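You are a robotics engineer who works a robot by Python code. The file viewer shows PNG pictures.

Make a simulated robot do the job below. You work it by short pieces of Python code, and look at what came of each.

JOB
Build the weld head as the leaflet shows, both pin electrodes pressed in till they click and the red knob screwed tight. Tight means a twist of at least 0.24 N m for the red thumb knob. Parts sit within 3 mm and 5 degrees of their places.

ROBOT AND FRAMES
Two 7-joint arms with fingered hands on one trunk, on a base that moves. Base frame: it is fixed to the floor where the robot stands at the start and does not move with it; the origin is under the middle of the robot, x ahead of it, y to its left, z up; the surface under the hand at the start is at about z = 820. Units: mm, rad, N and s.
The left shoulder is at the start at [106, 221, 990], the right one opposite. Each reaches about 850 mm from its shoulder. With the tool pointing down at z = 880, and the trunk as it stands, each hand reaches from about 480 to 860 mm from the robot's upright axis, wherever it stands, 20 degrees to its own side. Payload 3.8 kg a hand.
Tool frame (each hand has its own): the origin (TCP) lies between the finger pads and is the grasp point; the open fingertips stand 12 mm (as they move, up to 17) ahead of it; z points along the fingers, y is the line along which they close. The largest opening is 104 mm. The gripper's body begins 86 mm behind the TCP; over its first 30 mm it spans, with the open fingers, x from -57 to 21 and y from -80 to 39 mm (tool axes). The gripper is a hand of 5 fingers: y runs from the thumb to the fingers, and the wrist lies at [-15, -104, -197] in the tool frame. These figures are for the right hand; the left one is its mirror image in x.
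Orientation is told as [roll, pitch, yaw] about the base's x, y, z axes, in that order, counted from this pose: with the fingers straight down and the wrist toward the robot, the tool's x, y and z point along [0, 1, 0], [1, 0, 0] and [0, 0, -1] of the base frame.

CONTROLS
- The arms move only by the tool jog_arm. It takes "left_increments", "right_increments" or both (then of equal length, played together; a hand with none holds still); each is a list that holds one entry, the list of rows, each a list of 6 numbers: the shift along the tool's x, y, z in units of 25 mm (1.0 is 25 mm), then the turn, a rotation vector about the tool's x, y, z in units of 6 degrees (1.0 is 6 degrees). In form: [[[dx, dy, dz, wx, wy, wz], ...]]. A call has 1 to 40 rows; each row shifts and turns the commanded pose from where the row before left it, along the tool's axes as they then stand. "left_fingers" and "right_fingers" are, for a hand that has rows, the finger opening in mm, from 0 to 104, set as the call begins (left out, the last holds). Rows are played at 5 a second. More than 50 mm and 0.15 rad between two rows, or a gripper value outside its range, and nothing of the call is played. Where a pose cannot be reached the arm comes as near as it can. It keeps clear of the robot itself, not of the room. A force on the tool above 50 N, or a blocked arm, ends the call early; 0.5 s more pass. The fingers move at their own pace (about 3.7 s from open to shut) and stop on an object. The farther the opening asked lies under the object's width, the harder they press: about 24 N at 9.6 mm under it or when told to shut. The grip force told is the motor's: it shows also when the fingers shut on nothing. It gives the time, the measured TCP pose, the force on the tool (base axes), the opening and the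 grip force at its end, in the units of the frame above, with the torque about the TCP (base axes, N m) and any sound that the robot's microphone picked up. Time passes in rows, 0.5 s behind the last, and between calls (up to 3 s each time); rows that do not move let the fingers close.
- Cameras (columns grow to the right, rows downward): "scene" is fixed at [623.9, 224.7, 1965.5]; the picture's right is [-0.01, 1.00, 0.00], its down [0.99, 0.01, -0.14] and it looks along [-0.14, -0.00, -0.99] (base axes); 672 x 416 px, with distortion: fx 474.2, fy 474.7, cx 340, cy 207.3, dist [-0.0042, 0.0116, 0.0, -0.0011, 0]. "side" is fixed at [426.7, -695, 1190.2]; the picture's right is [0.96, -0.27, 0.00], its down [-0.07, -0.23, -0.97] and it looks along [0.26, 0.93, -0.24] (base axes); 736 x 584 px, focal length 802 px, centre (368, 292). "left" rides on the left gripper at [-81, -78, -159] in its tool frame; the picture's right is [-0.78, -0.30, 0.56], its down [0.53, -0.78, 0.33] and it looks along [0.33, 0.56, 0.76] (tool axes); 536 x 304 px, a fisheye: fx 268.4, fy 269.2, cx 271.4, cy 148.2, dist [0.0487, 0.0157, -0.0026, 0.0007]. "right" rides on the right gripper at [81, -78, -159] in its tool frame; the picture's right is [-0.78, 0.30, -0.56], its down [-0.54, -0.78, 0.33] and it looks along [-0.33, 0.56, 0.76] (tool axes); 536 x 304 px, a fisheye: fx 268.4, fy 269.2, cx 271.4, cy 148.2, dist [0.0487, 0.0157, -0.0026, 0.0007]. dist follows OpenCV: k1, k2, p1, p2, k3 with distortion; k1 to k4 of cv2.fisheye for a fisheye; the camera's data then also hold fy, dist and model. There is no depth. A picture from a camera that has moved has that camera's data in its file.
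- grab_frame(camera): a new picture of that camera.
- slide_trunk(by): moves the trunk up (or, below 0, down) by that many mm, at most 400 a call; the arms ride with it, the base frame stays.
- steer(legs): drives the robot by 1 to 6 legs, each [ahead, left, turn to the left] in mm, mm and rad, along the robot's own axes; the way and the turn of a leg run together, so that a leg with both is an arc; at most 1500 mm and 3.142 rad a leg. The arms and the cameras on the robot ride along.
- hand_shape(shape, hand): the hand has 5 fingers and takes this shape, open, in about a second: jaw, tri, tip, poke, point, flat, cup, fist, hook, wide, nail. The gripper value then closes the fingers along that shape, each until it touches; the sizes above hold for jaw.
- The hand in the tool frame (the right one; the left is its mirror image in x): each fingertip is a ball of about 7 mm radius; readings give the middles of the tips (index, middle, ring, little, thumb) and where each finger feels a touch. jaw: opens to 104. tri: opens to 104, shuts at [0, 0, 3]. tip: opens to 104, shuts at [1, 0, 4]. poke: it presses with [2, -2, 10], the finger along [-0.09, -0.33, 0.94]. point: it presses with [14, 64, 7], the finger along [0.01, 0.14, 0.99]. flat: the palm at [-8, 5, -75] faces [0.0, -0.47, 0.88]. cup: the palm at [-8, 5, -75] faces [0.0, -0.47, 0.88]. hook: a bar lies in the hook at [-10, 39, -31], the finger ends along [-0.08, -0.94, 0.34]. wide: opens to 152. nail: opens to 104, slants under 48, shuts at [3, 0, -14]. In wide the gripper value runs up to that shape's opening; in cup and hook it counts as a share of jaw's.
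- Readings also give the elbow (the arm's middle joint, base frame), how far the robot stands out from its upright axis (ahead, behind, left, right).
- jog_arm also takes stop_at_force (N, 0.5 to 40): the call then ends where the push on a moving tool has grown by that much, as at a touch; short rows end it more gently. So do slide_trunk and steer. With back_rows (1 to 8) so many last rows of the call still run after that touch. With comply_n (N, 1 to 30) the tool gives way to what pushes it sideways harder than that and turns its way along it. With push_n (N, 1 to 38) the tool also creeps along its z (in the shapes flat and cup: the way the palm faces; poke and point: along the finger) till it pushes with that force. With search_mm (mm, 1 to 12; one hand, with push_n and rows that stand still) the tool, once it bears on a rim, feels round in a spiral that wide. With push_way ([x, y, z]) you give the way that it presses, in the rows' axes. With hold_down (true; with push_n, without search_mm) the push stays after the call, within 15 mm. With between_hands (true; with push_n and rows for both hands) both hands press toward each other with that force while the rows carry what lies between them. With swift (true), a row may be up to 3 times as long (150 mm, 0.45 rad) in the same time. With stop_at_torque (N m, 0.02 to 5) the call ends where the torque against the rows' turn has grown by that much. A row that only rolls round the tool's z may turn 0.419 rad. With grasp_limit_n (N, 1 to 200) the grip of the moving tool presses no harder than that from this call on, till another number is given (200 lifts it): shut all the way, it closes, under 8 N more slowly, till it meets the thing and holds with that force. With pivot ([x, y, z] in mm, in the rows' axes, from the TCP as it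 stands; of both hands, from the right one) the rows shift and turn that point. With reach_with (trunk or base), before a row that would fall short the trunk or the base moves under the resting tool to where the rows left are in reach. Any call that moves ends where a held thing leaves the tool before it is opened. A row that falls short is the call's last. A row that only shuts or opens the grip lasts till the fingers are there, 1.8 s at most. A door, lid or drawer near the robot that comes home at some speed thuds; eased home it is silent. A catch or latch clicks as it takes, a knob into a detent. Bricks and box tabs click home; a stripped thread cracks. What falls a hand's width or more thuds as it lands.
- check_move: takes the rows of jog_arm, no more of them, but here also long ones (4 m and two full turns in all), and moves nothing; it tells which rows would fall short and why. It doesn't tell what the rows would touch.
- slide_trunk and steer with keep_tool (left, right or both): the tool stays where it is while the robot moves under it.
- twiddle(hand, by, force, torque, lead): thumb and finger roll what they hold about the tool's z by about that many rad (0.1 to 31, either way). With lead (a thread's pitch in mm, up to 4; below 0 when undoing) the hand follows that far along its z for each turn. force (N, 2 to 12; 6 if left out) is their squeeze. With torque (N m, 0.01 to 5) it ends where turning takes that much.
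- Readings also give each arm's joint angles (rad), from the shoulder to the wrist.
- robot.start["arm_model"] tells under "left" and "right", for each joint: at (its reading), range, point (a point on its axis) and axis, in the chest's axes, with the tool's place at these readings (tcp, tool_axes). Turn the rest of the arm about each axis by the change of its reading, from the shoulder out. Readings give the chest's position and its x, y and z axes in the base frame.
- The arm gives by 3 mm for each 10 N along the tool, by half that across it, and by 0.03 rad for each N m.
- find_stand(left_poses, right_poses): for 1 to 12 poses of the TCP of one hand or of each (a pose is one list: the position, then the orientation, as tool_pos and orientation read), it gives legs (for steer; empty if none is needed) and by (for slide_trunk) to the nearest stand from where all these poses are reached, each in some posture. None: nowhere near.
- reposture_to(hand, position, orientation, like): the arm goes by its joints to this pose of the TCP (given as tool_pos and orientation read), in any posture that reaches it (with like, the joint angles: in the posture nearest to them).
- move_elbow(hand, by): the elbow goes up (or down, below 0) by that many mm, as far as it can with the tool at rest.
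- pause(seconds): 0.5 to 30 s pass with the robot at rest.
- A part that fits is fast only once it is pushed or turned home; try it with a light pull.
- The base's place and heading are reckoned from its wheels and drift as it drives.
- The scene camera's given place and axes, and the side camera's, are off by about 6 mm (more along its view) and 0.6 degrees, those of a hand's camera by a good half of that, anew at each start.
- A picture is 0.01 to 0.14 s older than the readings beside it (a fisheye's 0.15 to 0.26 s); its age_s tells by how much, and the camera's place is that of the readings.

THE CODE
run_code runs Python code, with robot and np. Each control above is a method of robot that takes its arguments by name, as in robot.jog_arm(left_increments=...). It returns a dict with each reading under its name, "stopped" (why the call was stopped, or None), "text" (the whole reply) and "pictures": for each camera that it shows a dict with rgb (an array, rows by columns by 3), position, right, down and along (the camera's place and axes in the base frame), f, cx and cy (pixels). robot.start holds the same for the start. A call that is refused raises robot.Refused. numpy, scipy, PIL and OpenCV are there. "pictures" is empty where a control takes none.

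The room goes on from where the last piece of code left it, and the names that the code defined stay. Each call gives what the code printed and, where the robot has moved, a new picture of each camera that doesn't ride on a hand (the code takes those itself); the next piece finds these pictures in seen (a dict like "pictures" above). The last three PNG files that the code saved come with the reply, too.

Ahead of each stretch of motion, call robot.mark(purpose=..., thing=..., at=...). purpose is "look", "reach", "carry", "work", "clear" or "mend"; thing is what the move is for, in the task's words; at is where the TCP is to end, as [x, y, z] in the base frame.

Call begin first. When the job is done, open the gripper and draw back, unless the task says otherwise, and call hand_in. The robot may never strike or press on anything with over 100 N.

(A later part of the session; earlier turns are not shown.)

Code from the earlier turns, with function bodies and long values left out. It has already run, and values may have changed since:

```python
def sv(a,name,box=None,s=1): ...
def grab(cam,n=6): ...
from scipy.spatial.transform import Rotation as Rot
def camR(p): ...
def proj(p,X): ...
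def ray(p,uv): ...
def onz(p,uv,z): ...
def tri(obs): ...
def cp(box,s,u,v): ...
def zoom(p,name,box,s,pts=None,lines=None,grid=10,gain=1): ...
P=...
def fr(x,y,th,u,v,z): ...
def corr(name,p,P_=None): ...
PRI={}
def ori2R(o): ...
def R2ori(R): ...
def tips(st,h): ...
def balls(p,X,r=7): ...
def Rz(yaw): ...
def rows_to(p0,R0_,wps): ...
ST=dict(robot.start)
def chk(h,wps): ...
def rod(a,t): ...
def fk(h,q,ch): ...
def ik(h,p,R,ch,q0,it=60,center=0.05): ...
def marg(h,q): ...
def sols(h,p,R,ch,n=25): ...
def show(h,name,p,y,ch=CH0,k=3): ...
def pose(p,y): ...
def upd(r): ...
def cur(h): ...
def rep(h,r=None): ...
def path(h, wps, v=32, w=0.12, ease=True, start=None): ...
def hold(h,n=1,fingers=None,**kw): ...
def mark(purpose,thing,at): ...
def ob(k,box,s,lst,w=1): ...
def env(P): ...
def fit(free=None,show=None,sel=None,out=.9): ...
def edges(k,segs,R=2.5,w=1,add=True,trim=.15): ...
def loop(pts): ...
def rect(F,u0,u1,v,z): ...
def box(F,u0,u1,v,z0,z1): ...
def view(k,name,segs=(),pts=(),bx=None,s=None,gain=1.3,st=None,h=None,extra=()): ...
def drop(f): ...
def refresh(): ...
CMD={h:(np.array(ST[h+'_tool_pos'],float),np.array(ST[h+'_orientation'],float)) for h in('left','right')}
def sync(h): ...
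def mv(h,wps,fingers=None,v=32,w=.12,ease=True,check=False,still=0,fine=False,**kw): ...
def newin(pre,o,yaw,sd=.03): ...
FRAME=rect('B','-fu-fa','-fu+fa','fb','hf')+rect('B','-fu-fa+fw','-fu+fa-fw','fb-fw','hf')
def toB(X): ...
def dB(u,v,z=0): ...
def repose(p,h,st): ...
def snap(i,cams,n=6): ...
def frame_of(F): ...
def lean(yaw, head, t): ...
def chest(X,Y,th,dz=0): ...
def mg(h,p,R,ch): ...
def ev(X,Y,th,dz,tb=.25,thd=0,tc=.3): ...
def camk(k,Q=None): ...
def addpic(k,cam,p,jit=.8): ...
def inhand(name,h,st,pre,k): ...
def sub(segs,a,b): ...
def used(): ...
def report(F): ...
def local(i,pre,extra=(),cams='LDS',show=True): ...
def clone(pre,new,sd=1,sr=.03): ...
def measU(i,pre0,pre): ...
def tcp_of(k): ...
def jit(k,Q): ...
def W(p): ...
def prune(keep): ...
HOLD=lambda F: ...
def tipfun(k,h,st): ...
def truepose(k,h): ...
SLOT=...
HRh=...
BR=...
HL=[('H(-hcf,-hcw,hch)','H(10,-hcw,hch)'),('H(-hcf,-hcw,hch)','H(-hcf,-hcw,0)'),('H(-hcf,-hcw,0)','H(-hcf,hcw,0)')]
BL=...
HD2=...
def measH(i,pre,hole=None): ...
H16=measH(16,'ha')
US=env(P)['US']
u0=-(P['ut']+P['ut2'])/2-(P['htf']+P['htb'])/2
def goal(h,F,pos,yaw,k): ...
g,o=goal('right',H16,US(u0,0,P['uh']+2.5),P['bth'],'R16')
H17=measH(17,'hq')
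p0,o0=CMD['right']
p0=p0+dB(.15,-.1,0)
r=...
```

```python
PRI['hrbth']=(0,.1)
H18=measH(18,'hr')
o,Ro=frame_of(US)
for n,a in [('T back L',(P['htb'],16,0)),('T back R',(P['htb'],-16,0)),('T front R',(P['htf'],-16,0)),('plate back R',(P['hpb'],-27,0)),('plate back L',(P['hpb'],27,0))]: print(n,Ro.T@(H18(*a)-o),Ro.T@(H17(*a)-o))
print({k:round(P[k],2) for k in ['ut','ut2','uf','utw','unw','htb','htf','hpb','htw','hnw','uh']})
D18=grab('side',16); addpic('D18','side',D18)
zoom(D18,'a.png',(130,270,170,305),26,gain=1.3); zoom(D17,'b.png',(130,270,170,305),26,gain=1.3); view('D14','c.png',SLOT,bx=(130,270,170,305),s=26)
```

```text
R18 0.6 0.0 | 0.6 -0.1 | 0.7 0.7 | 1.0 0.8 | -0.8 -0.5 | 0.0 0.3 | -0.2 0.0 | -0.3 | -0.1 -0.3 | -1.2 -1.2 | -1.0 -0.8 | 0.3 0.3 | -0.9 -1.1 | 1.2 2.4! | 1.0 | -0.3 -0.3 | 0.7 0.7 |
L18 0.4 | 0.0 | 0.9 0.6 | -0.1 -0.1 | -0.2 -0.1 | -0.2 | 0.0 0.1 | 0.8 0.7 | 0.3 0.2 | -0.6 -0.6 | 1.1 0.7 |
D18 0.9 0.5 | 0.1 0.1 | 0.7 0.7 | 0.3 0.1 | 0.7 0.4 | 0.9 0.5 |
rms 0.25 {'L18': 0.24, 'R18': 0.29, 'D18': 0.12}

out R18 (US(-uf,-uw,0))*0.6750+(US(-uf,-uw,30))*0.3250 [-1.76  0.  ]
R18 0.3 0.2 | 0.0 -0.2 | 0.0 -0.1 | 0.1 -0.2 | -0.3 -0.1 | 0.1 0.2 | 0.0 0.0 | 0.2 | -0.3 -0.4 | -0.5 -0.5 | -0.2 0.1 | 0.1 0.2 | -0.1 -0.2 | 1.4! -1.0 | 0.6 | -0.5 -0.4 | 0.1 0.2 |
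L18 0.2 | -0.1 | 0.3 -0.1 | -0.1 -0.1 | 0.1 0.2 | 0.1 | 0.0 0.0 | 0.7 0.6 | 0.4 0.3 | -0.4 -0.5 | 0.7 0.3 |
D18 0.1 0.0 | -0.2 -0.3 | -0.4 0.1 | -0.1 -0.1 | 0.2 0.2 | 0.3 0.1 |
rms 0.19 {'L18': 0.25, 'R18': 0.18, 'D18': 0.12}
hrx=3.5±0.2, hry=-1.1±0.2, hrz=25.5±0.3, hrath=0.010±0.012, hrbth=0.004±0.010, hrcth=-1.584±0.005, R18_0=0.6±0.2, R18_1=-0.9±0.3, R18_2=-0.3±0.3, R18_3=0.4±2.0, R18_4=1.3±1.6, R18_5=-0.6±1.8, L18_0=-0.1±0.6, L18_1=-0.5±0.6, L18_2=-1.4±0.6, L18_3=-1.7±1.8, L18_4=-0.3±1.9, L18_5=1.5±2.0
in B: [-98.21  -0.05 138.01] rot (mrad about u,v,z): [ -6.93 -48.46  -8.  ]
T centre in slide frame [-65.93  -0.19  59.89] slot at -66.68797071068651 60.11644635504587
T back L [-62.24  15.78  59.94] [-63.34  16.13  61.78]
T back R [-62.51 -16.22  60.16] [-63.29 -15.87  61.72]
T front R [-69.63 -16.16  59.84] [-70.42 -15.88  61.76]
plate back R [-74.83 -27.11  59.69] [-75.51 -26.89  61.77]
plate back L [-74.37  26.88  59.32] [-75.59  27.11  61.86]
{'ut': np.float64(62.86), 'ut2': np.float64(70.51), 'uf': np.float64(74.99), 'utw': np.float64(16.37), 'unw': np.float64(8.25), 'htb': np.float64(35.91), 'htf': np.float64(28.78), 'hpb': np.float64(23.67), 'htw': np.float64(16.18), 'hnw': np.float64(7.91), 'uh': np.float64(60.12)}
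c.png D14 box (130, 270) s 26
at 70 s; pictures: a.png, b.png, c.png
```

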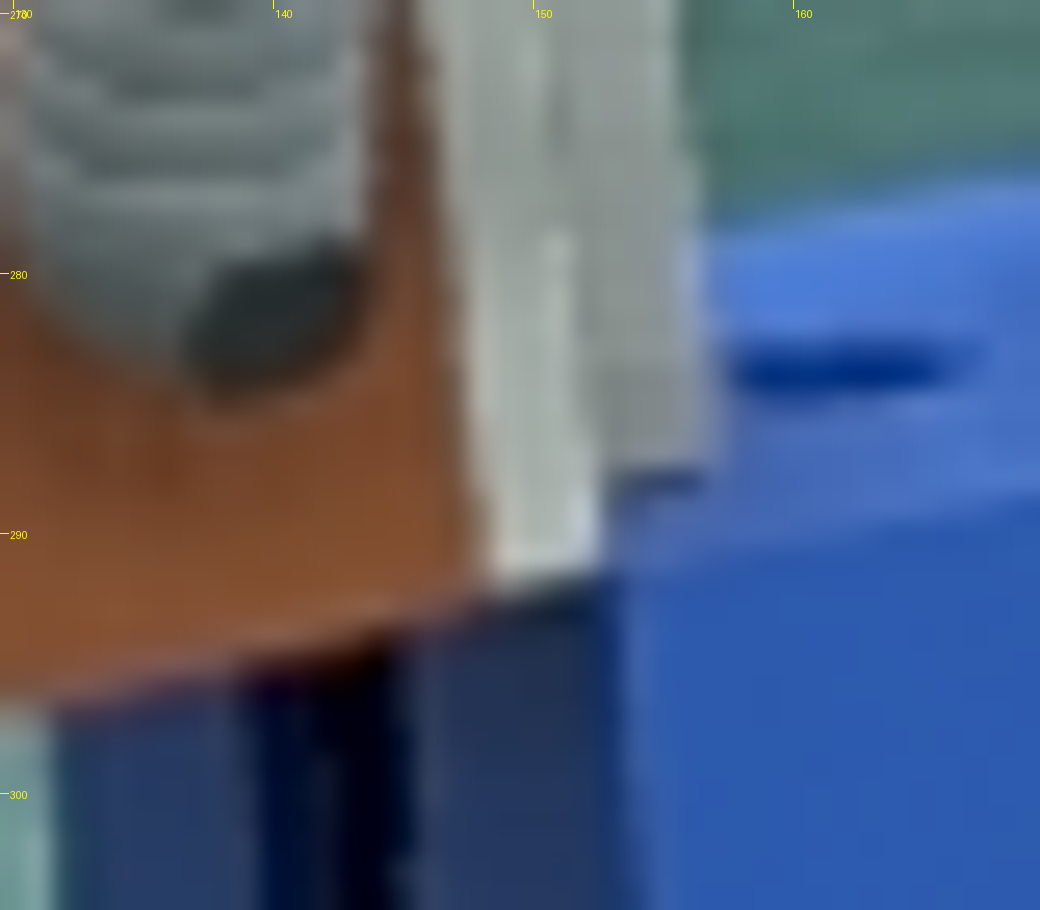

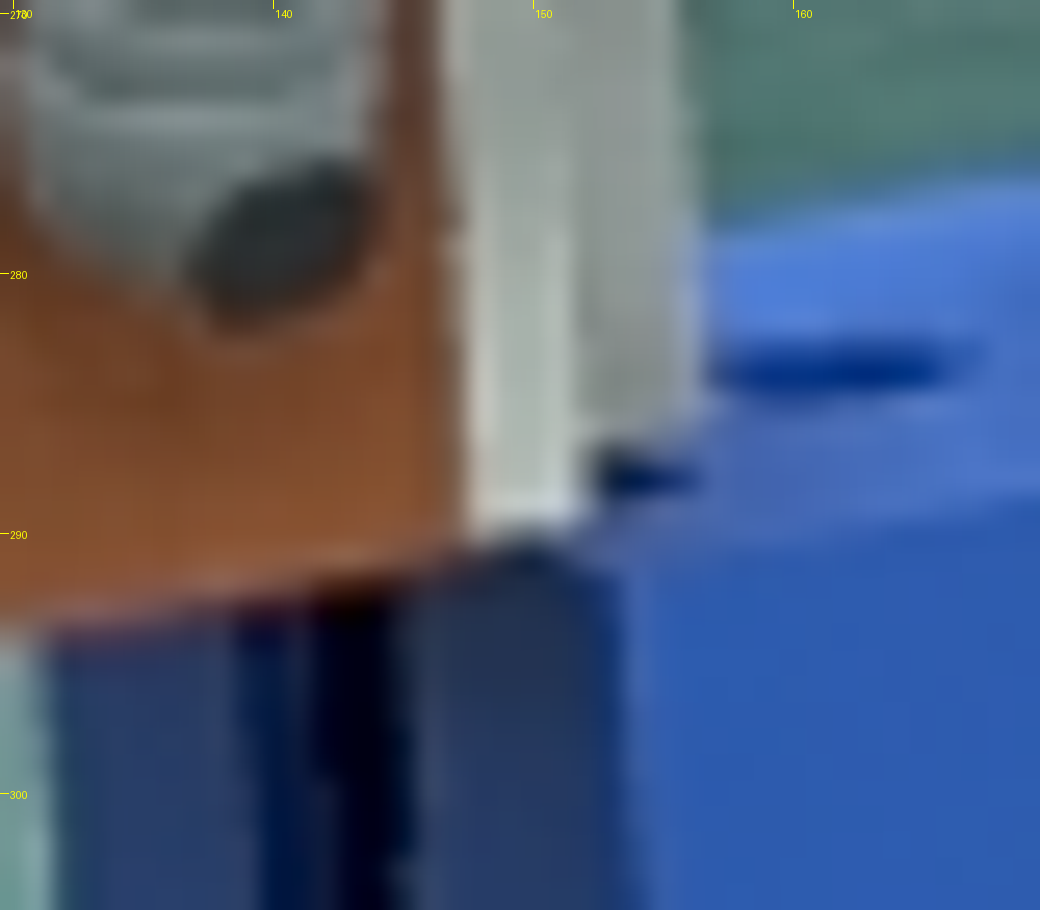

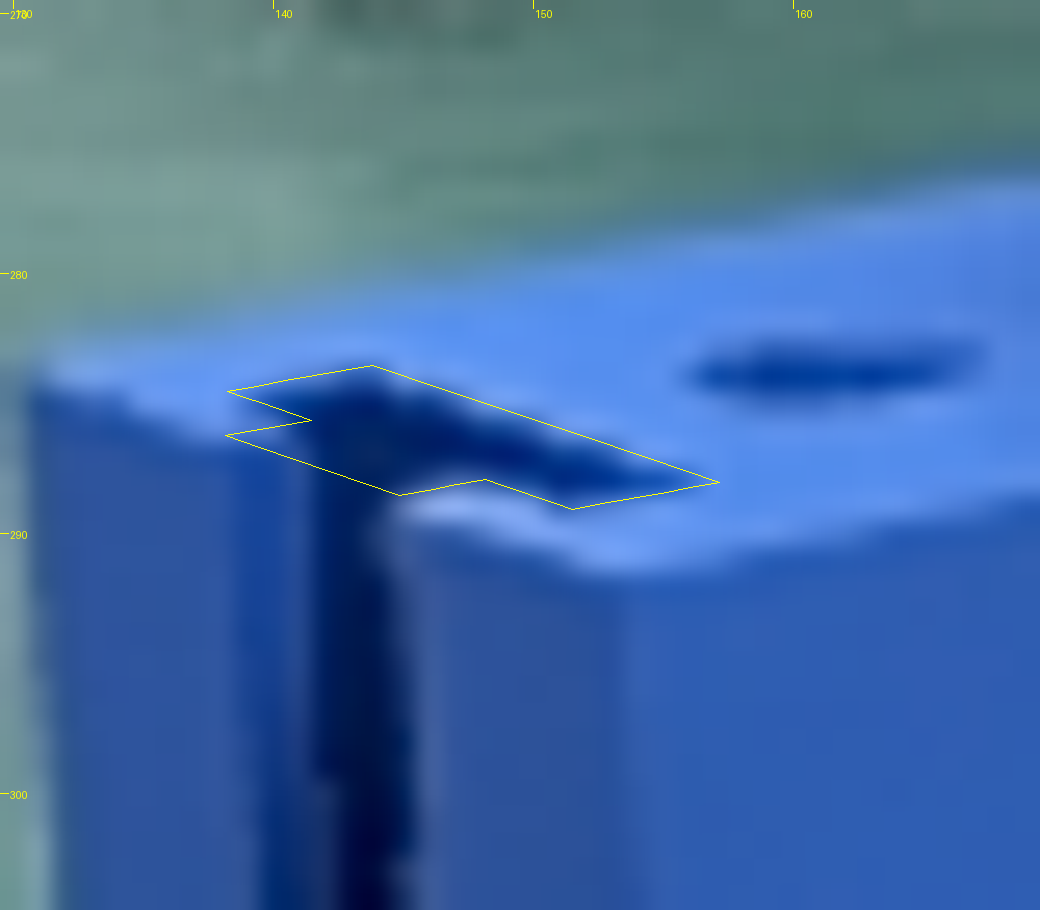

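```python
g,o=goal('right',H18,US(u0-.3,-.35,P['uh']+.2),P['bth'],'R18'); print(g-CMD['right'][0],o)
r=mv('right',[(g,o)],v=2,w=.03,still=3)
snap(19,['left','right','side'],n=10); clone('hr','hs_',sr=.08); inhand('H19','right',ST,'hs_','R19')
H19=measH(19,'hs_')
zoom(D19,'a.png',(130,270,170,305),26,gain=1.3)
```

```text
[ 0.4  -0.45  1.73] [-0.   -0.01  2.07]
t 71.7 stopped: None | right [398.0, 286.6, 985.4] [-0.008, -0.016, 2.074] F [0.2, 0.4, -2.5] T [-0.04, -0.03, -0.03] w 42.7 gf 21.6
    {'left_mean force': [0.0, -0.13, -0.45], 'right_mean force': [-0.13, -0.47, -2.53], 'right_touch': [[8.7, 25.9, 4.2], [-8.1, 26.9, 3.7], None, None, [-0.3, -28.5, 2.8]], "right joints allow a turn about the tool's z of": [3.316, -1.396]}
   meas-cmd [ 0.2   0.75 -0.73]
R19 0.5 0.1 | -0.1 0.1 | 1.0 0.8 | 0.3 0.0 | 0.1 0.0 | 0.7 0.5 | 0.3 0.1 | 0.1 | 0.0 -0.2 | -1.4 -1.5 | -1.3 -1.3 | 0.6 0.7 | -1.2 -1.2 | 1.2 2.4! | 0.7 | -0.4 -0.2 | 0.9 0.9 |
L19 0.7 | -0.1 | 0.7 0.3 | -0.1 -0.1 | -0.3 -0.1 | -0.4 | 0.1 0.2 | 0.7 0.5 | 0.0 0.0 | -0.7 -0.6 | 1.1 1.0 |
D19 0.1 0.1 | 0.1 0.0 | 0.3 0.6 | 0.9 0.6 | 0.7 0.7 | 0.5 0.2 |
rms 0.25 {'D19': 0.09, 'R19': 0.3, 'L19': 0.22}

out R19 (US(-uf,-uw,0))*0.6750+(US(-uf,-uw,30))*0.3250 [-1.85  0.  ]
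R19 0.2 0.2 | -0.2 -0.1 | 0.0 0.0 | 0.0 -0.1 | -0.3 -0.2 | 0.2 0.3 | 0.1 0.0 | 0.3 | -0.3 -0.4 | -0.5 -0.5 | -0.2 -0.1 | 0.1 0.3 | -0.1 -0.1 | 1.4! -0.6 | 0.3 | -0.7 -0.5 | 0.1 0.2 |
L19 0.1 | -0.3 | 0.3 0.0 | -0.2 -0.2 | 0.0 0.2 | 0.1 | 0.0 0.0 | 0.7 0.4 | 0.4 0.3 | -0.4 -0.3 | 0.6 0.4 |
D19 0.0 0.0 | -0.1 -0.1 | -0.3 0.1 | 0.1 -0.2 | 0.1 0.1 | 0.2 -0.1 |
rms 0.18 {'D19': 0.1, 'R19': 0.17, 'L19': 0.23}
hs_x=3.1±0.2, hs_y=-1.1±0.2, hs_z=25.6±0.3, hs_ath=0.009±0.013, hs_bth=0.005±0.010, hs_cth=-1.569±0.005, R19_0=0.2±0.2, R19_1=-1.3±0.3, R19_2=-0.1±0.3, R19_3=0.5±2.0, R19_4=-1.2±1.6, R19_5=-1.6±1.8, L19_0=-0.2±0.6, L19_1=-0.5±0.6, L19_2=-1.5±0.6, L19_3=-1.5±1.8, L19_4=0.0±1.9, L19_5=1.0±2.0
in B: [-98.84   0.08 139.27] rot (mrad about u,v,z): [ 7.14 -4.14 14.04]
T centre in slide frame [-66.53   0.65  59.73] slot at -66.68797071068651 60.11644635504587
at 72 s; pictures: scene, side, a.png
```

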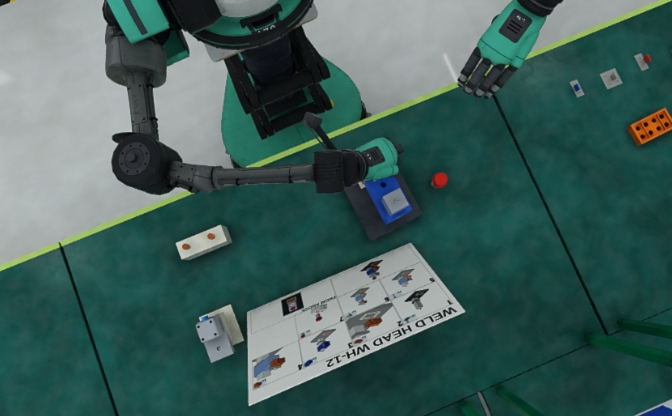

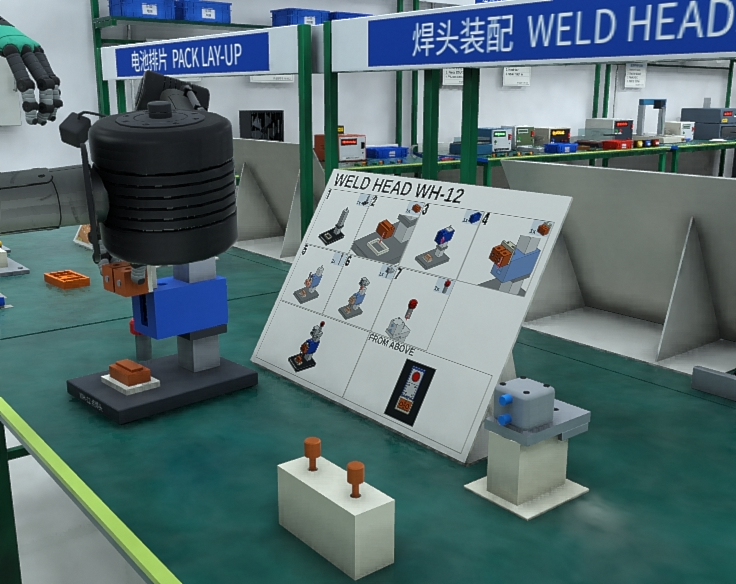

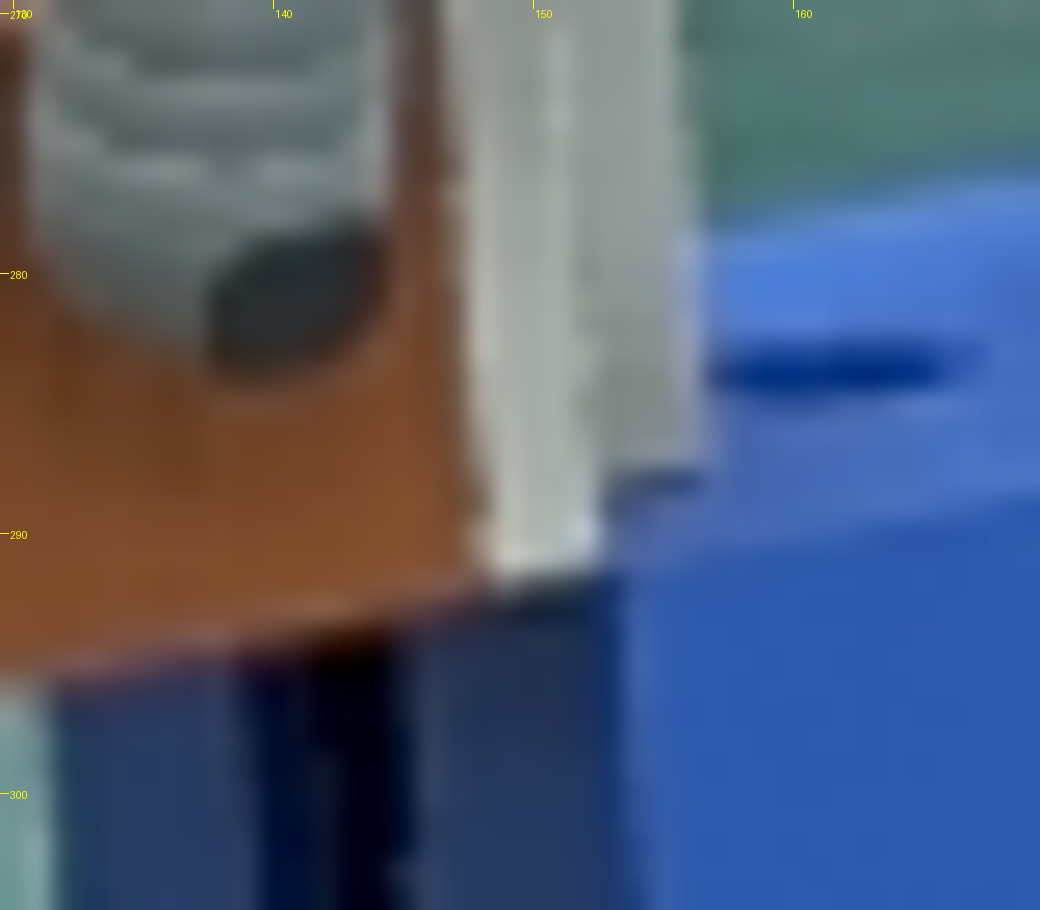

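```python
p0,o0=CMD['right']
r=mv('right',[(p0+dB(-.6,-1.0,0),o0+[0,0,-.01])],v=1,w=.03,still=4)
snap(20,['left','right','side'],n=10); clone('hs_','ht_',sr=.08); inhand('H20','right',ST,'ht_','R20')
H20=measH(20,'ht_')
zoom(D20,'a.png',(130,270,170,305),26,gain=1.3)
```

```text
t 73.2 stopped: None | right [396.8, 283.5, 985.0] [-0.008, -0.011, 2.065] F [-0.4, -0.6, -2.6] T [-0.02, -0.03, 0.01] w 42.7 gf 22.1
    {'left_mean force': [0.14, -0.04, 0.17], 'right_mean force': [0.06, 0.68, -2.83], 'right_touch': [[8.8, 26.4, 3.6], [-9.2, 25.8, 4.3], None, None, [0.4, -28.1, 2.4]], "right joints allow a turn about the tool's z of": [3.316, -1.396]}
   meas-cmd [-0.94 -1.19 -1.13]
R20 0.3 0.0 | -0.1 -0.1 | 0.7 -2.5! | 0.2 0.0 | 0.1 0.1 | 0.6 0.4 | 0.3 0.2 | -0.1 | -0.2 -0.4 | -0.4 -0.6 | -0.5 -0.5 | -1.1 -1.2 | -0.8 -1.0 | 2.0 -1.5 | -0.7 | -1.9 -1.7 | 0.0 0.0 |
L20 0.9 | 1.0 | 1.9 0.9 | 0.0 0.1 | -0.3 -0.1 | -0.5 | 0.3 0.2 | 0.7 0.6 | -0.1 -0.1 | -0.7 -0.7 | 0.8 1.0 |
D20 1.5 1.2 | -1.1 -1.1 | -0.2 0.0 | 2.1 1.6 | 1.3 1.6 | 1.3 1.4 |
rms 0.32 {'R20': 0.4, 'L20': 0.24, 'D20': 0.14}

out R20 (US(-uf,-uw,0))*0.6750+(US(-uf,-uw,30))*0.3250 [-2.71  0.  ]
R20 0.2 0.2 | -0.1 -0.1 | -0.1 -0.1 | 0.0 -0.1 | -0.2 -0.2 | 0.1 0.2 | 0.0 0.0 | 0.2 | -0.4 -0.5 | -0.3 -0.4 | -0.2 -0.2 | 0.2 0.2 | -0.1 -0.2 | 1.4! -0.8 | 0.3 | -0.7 -0.5 | 0.1 0.1 |
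L20 0.3 | -0.1 | 0.5 -0.4 | -0.1 -0.1 | 0.0 0.1 | 0.0 | 0.1 0.0 | 0.7 0.5 | 0.3 0.2 | -0.4 -0.4 | 0.3 0.4 |
D20 0.3 0.0 | -0.1 -0.1 | -0.2 0.2 | 0.4 -0.1 | -0.2 0.1 | 0.0 0.2 |
rms 0.18 {'R20': 0.17, 'L20': 0.23, 'D20': 0.13}
ht_x=2.8±0.2, ht_y=-1.0±0.2, ht_z=25.6±0.3, ht_ath=0.005±0.013, ht_bth=0.010±0.010, ht_cth=-1.556±0.006, R20_0=1.4±0.2, R20_1=0.0±0.3, R20_2=0.4±0.3, R20_3=2.0±2.0, R20_4=-0.2±1.6, R20_5=-1.2±1.8, L20_0=-0.2±0.6, L20_1=-0.3±0.6, L20_2=-1.4±0.6, L20_3=-1.7±1.8, L20_4=0.5±1.9, L20_5=1.1±2.0
in B: [-99.43  -1.45 139.4 ] rot (mrad about u,v,z): [ 7.82  0.46 18.49]
T centre in slide frame [-67.12  -0.74  59.7 ] slot at -66.68797071068651 60.11644635504587
at 73 s; pictures: scene, side, a.png
```

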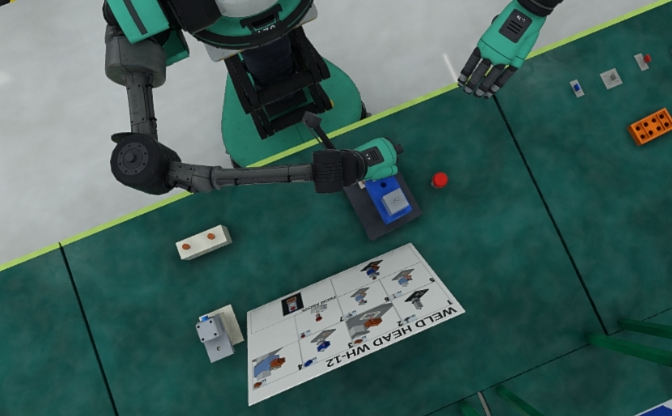

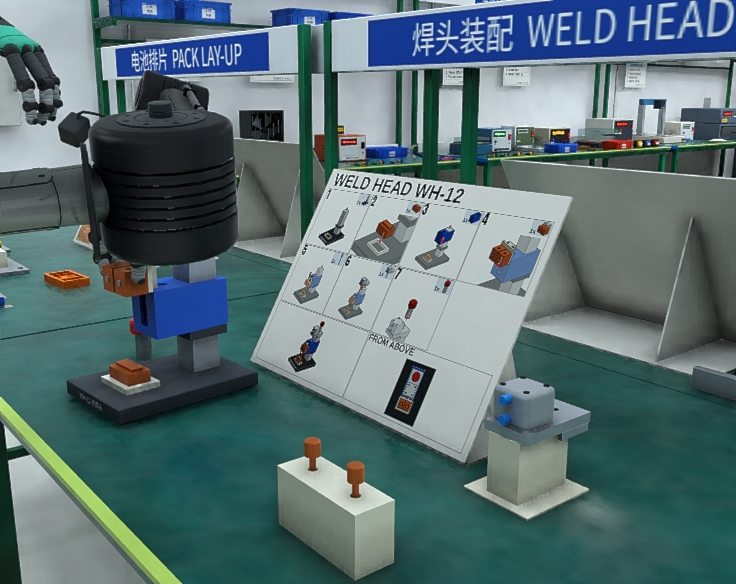

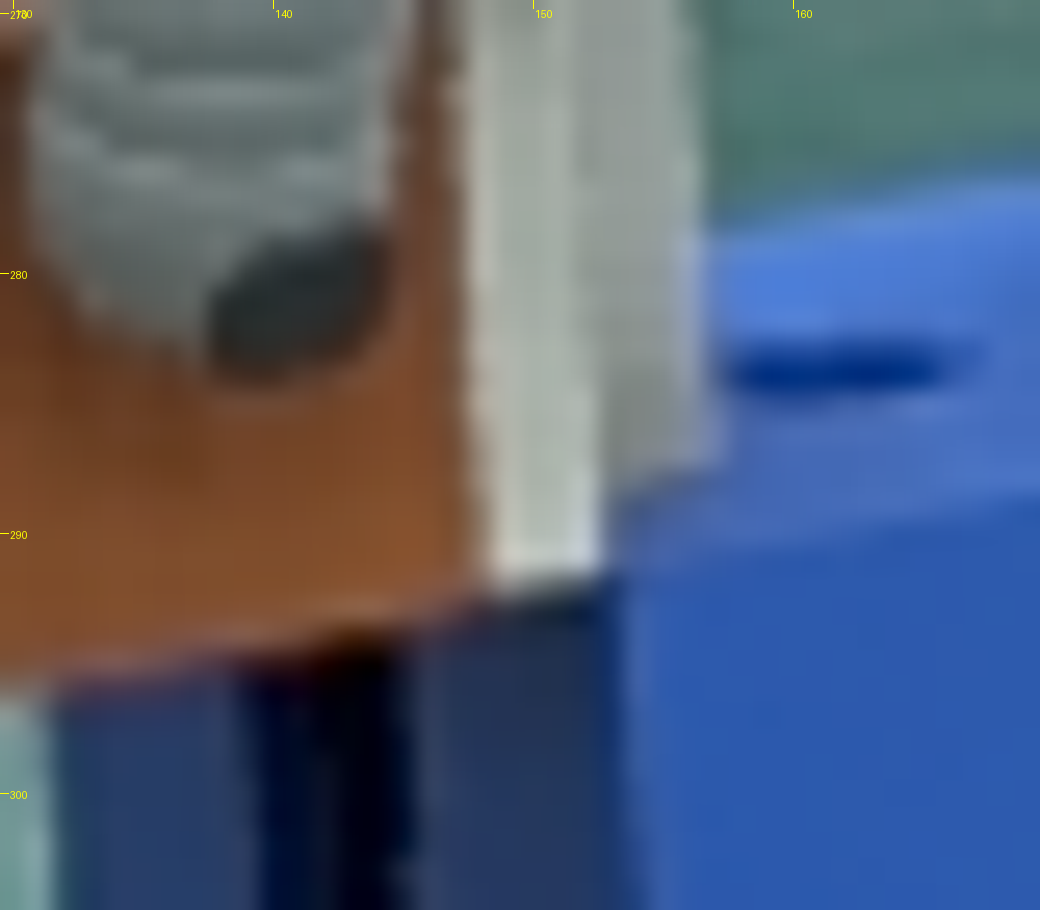

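```python
p0,o0=CMD['right']; o1=o0+[0,0,-.016]; p1=p0+dB(0,.016*29+.2,-.15)
for du in [0,-.6,.5,1.0]:
    r=mv('right',[(p1+dB(du,0,0),o1)],v=1,w=.03,still=4,ease=False)
    if r['right_mean force'][2]<-3.5: break
print(du)
snap(21,['left','right','side'],n=10); clone('ht_','hu_',sr=.08); inhand('H21','right',ST,'hu_','R21')
H21=measH(21,'hu_')
zoom(D21,'a.png',(130,270,170,305),26,gain=1.3)
```

```text
t 74.3 stopped: None | right [397.3, 283.8, 985.3] [-0.009, -0.013, 2.047] F [0.8, -0.2, -2.9] T [-0.02, -0.01, 0.01] w 42.7 gf 21.3
    {'left_mean force': [-0.1, -0.17, -0.52], 'right_mean force': [-0.04, 0.15, -2.76], 'right_touch': [[9.5, 25.9, 4.1], [-8.2, 25.6, 4.3], None, None, [1.2, -28.4, 3.1]], "right joints allow a turn about the tool's z of": [3.316, -1.396]}
   meas-cmd [-0.13 -1.47 -0.68]
t 75.4 stopped: None | right [397.3, 283.8, 985.3] [-0.009, -0.013, 2.047] F [0.0, 0.7, -2.5] T [0.03, -0.01, 0.04] w 42.7 gf 21.9
    {'left_mean force': [-0.18, -0.15, 0.0], 'right_mean force': [-0.14, 0.33, -2.78], 'right_touch': [[9.3, 25.3, 4.4], [-7.5, 25.9, 3.8], None, None, [0.8, -27.3, 2.5]], "right joints allow a turn about the tool's z of": [3.316, -1.396]}
   meas-cmd [ 0.4  -1.19 -0.68]
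t 76.7 stopped: None | right [397.3, 283.8, 985.3] [-0.009, -0.013, 2.047] F [-0.4, -0.5, -2.1] T [0.01, 0.0, 0.04] w 42.7 gf 21.7
    {'left_mean force': [-0.2, -0.16, 0.12], 'right_mean force': [0.31, 0.59, -2.68], 'right_touch': [[9.0, 26.2, 4.4], [-7.4, 26.0, 4.0], None, None, [1.0, -28.7, 3.0]], "right joints allow a turn about the tool's z of": [3.316, -1.396]}
   meas-cmd [-0.57 -1.71 -0.68]
t 77.8 stopped: None | right [397.4, 284.1, 985.3] [-0.009, -0.013, 2.047] F [-0.2, -0.2, -1.5] T [-0.02, -0.04, 0.04] w 42.6 gf 21.4
    {'left_mean force': [0.42, 0.53, -0.26], 'right_mean force': [-0.87, 0.07, -1.85], 'right_touch': [[8.7, 26.1, 3.9], [-9.5, 25.6, 4.5], None, None, [-0.4, -28.0, 3.3]], "right joints allow a turn about the tool's z of": [3.316, -1.396]}
   meas-cmd [-0.91 -1.64 -0.68]
1.0
R21 0.2 0.4 | -0.2 -0.2 | -1.0 -0.7 | -0.2 0.0 | -0.7 -0.3 | -0.5 0.1 | -0.2 0.2 | 0.5 | -0.2 -0.3 | -0.2 -0.2 | 0.0 -0.1 | 0.1 0.0 | -0.1 -0.1 | 2.3 -0.6 | 0.6 | -0.7 -0.6 | 0.0 -0.1 |
L21 0.3 | 0.0 | 0.6 0.0 | 0.0 0.0 | -0.2 0.0 | -0.6 | 0.3 0.3 | 0.5 0.3 | 0.0 -0.1 | -0.9 -0.8 | 1.4 1.0 |
D21 0.3 0.2 | -0.1 0.1 | 0.0 0.3 | -0.8 -1.0 | -0.4 -0.6 | 0.2 -0.1 |
rms 0.28 {'L21': 0.25, 'D21': 0.11, 'R21': 0.33}

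out R21 (US(-uf,-uw,0))*0.6750+(US(-uf,-uw,30))*0.3250 [-2.14  0.  ]
R21 0.3 0.2 | -0.2 -0.2 | 0.0 0.0 | 0.0 -0.1 | -0.3 -0.2 | 0.2 0.2 | 0.0 0.2 | 0.1 | -0.1 -0.2 | -0.4 -0.3 | -0.1 0.0 | 0.2 0.1 | 0.0 -0.1 | 1.4! -0.8 | 0.4 | -0.6 -0.5 | 0.1 0.1 |
L21 0.1 | 0.1 | 0.3 -0.5 | -0.2 -0.2 | 0.0 0.2 | -0.1 | 0.0 0.0 | 0.7 0.4 | 0.4 0.3 | -0.5 -0.4 | 0.7 0.4 |
D21 0.1 0.1 | -0.2 -0.3 | -0.2 0.1 | 0.0 -0.1 | 0.1 0.0 | 0.3 0.1 |
rms 0.19 {'L21': 0.25, 'D21': 0.1, 'R21': 0.17}
hu_x=3.3±0.2, hu_y=-1.1±0.2, hu_z=25.4±0.3, hu_ath=0.006±0.013, hu_bth=0.004±0.010, hu_cth=-1.578±0.005, R21_0=0.3±0.2, R21_1=0.0±0.3, R21_2=-0.3±0.3, R21_3=1.2±2.0, R21_4=0.0±1.6, R21_5=-0.4±1.8, L21_0=-0.2±0.6, L21_1=-0.5±0.6, L21_2=-1.5±0.6, L21_3=-1.4±1.8, L21_4=0.7±1.9, L21_5=1.2±2.0
in B: [-100.02   -0.69  139.17] rot (mrad about u,v,z): [  7.61  -5.34 -20.69]
T centre in slide frame [-67.71  -1.25  59.66] slot at -66.68797071068651 60.11644635504587
at 78 s; pictures: scene, side, a.png
```

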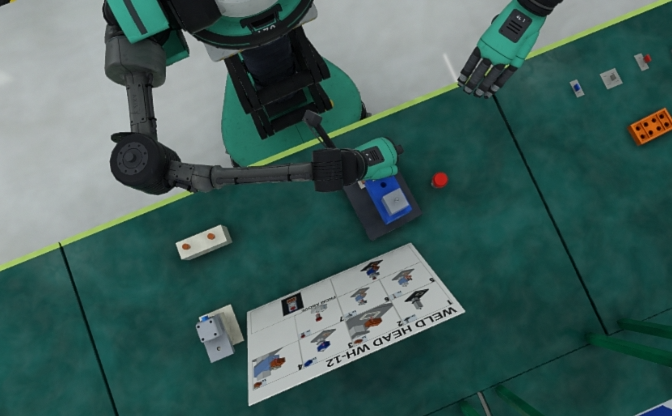

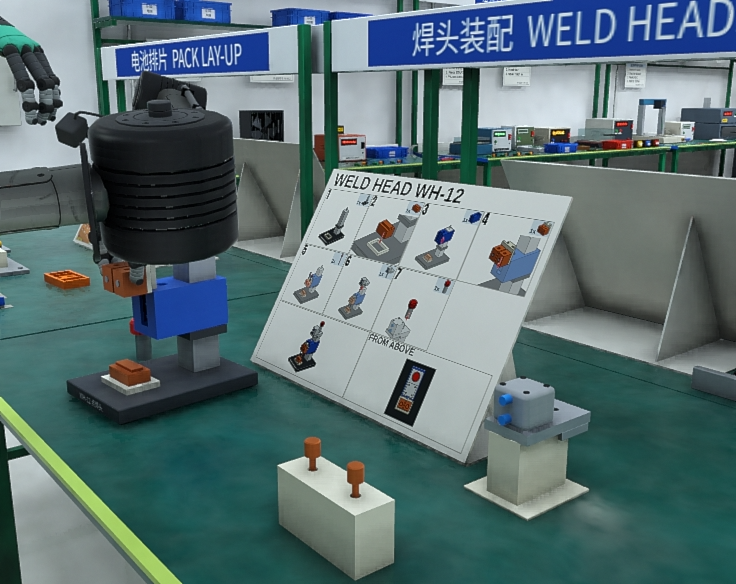

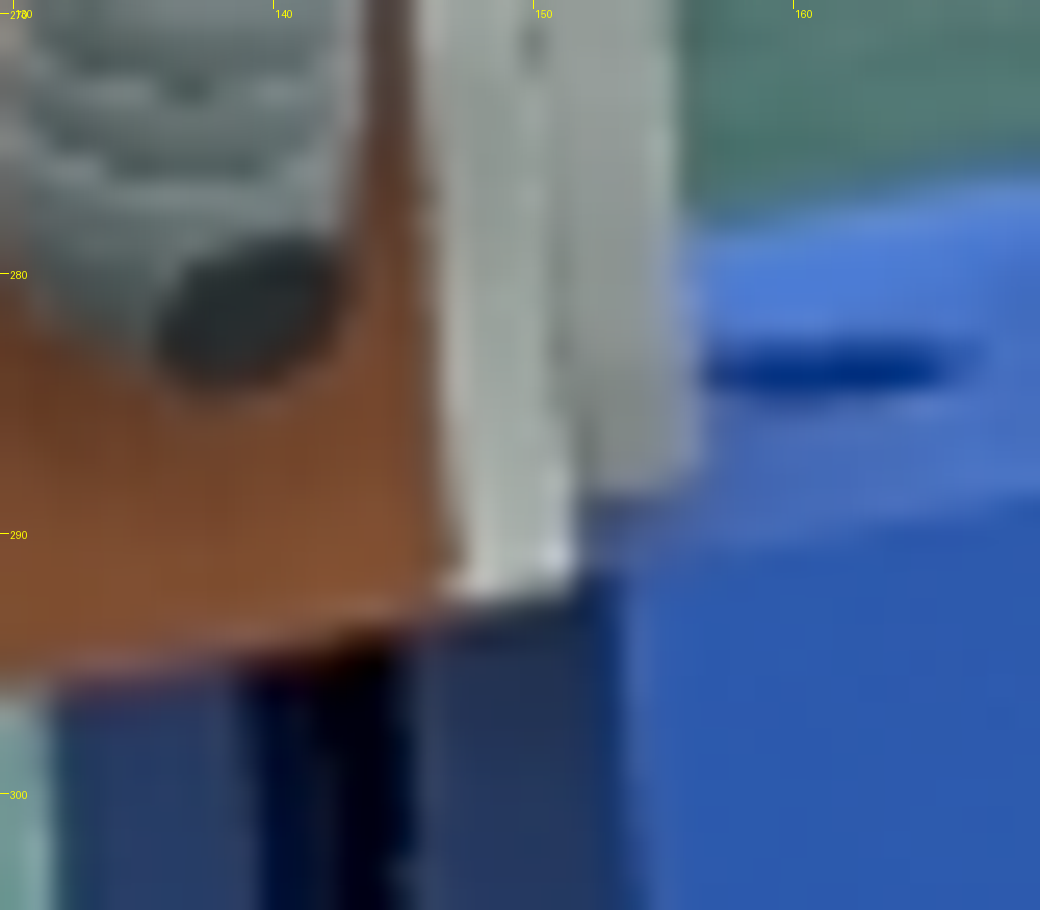

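```python
p0,o0=CMD['right']
r=mv('right',[(p0+dB(.7,1.3,-.2),o0+[0,0,.012])],v=1,w=.03,still=4,ease=False)
snap(22,['left','right','side'],n=10); clone('hu_','hv_',sr=.08); inhand('H22','right',ST,'hv_','R22')
BR=[b for b in BR if b!=('US(-uf,-uw,0)','US(-uf,-uw,30)')]
H22=measH(22,'hv_')
zoom(D22,'a.png',(130,270,170,305),26,gain=1.3)
```

```text
t 79.1 stopped: None | right [399.3, 286.0, 984.5] [-0.008, -0.013, 2.056] F [0.2, 0.5, -4.2] T [-0.03, 0.01, -0.02] w 42.2 gf 20.7
    {'left_mean force': [0.25, -0.23, -0.01], 'right_mean force': [0.05, -0.4, -3.6], 'right_touch': [[8.7, 25.6, 4.0], [-8.7, 25.9, 3.6], None, None, [0.4, -27.7, 3.0]], "right joints allow a turn about the tool's z of": [3.316, -1.396]}
   meas-cmd [ 0.99 -1.22 -1.28]
R22 0.2 0.6 | -0.7 -0.1 | -0.7 -0.8 | -0.9 -1.2 | 0.3 0.2 | 0.3 0.0 | 0.1 0.0 | 1.1 | -0.2 -0.3 | 0.2 0.2 | 0.1 0.2 | 1.1 1.1 | 0.4 0.5 | 1.3 | 0.2 0.3 | -0.3 -0.3 |
L22 0.0 | -0.3 | -0.1 -0.8 | 0.0 0.1 | -0.2 -0.1 | -0.5 | 2.4! 0.3 | 0.5 0.4 | 0.0 -0.1 | -0.8 -0.8 | 0.8 1.0 |
D22 -1.4 -1.3 | 0.3 0.3 | -0.3 0.6 | -0.7 -0.6 | -0.8 -0.3 | -0.8 -0.4 |
rms 0.17 {'R22': 0.15, 'D22': 0.16, 'L22': 0.21}

R22 0.3 0.2 | -0.1 0.1 | 0.0 0.0 | 0.1 0.0 | -0.3 -0.2 | 0.2 0.2 | 0.0 0.0 | 0.3 | -0.1 -0.3 | 0.0 -0.1 | -0.1 0.1 | 0.2 0.3 | 0.0 0.1 | 0.6 | -0.5 -0.4 | -0.1 -0.1 |
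L22 -0.1 | -0.1 | 0.4 -0.2 | -0.1 -0.1 | 0.0 0.1 | -0.1 | -0.1 0.1 | 0.6 0.3 | 0.3 0.2 | -0.4 -0.4 | 0.3 0.5 |
D22 -0.2 -0.3 | -0.1 -0.2 | -0.2 0.2 | 0.1 -0.4 | 0.1 0.1 | 0.1 0.2 |
rms 0.17 {'R22': 0.16, 'D22': 0.15, 'L22': 0.2}
hv_x=4.2±0.2, hv_y=-1.1±0.2, hv_z=25.6±0.3, hv_ath=0.010±0.012, hv_bth=0.061±0.011, hv_cth=-1.570±0.006, R22_0=-0.8±0.2, R22_1=-0.1±0.3, R22_2=-0.2±0.3, R22_3=0.7±2.1, R22_4=0.6±1.7, R22_5=-0.6±1.8, L22_0=-0.2±0.6, L22_1=-0.3±0.6, L22_2=-1.3±0.6, L22_3=-1.4±1.8, L22_4=0.7±1.9, L22_5=1.2±2.0
in B: [-99.44   0.45 138.21] rot (mrad about u,v,z): [ 3.93 53.04 -3.21]
T centre in slide frame [-67.18   0.47  56.81] slot at -66.68797071068651 60.11644635504587
at 79 s; pictures: scene, side, a.png
```

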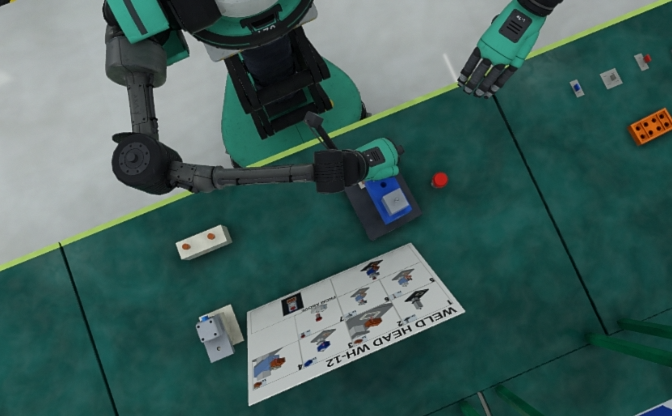

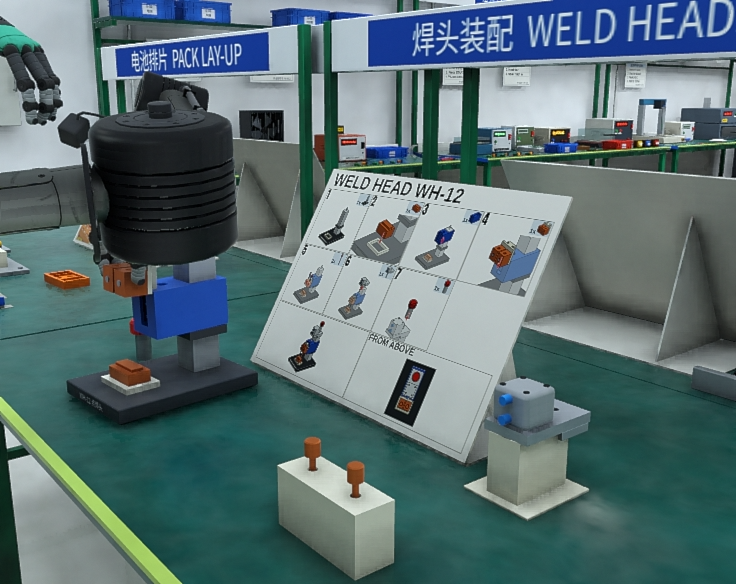

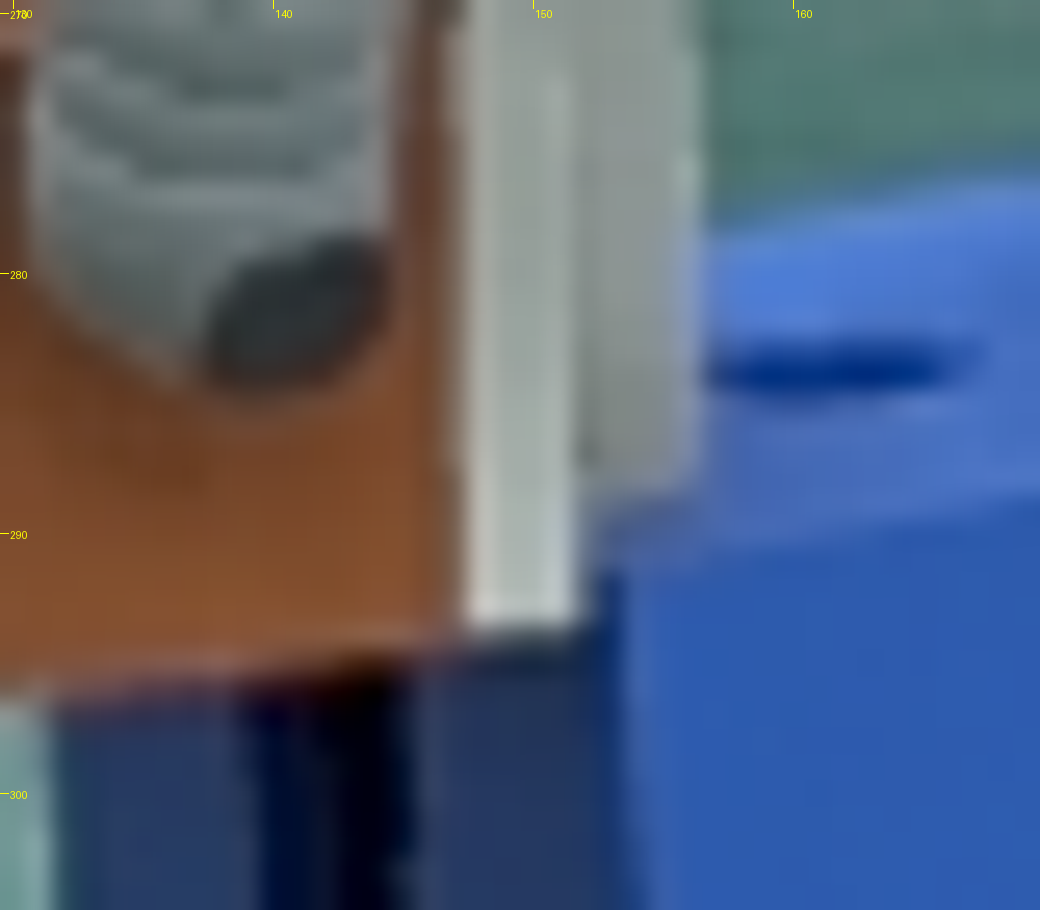

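```python
g,o=goal('right',H22,US(u0-.3,.2,P['uh']-8),P['bth'],'R22'); o=(o*.6+CMD['right'][1]*.4); print(g-CMD['right'][0],o)
mark('work','electrode holder',g-[0,0,42])
r=mv('right',[(g,o),(g-[0,0,45],o)],v=3,w=.03,stop_at_force=7)
snap(23,['left','right','side','scene'],n=8)
clone('hv_','hw_'); inhand('H23','right',ST,'hw_','R23')
view('D23','c.png',HOLD('H23')+SLOT,bx=(90,240,190,350))
zoom(D17,'a.png',(90,240,190,350),10,gain=1.3)
zoom(L23,'b.png',(250,50,370,150),9)
```

```text
[-0.93 -0.81 -6.36] [-0.04 -0.01  2.06]
t 83.5 stopped: stopped in row 19 (right hand): the force on the tool changed by as much as was asked; the commanded pose now lies on the row's line, as far along as the tool got | right [396.7, 286.8, 935.9] [-0.037, -0.006, 2.062] F [0.5, 0.0, -1.3] T [0.01, -0.02, 0.09] w 43.0 gf 22.1
    {'right_touch': [[8.7, 26.4, 3.7], [-8.6, 26.0, 3.6], None, None, [1.3, -27.9, 3.2]], "right joints allow a turn about the tool's z of": [3.491, -1.745], 'stopped in row 19 (right hand)': "the force on the tool changed by as much as was asked; the commanded pose now lies on the row's line, as far along as the tool got"}
   meas-cmd [-0.68  0.39  1.48]
c.png D23 box (90, 240) s 10
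at 84 s; pictures: scene, side, c.png, a.png, b.png
```

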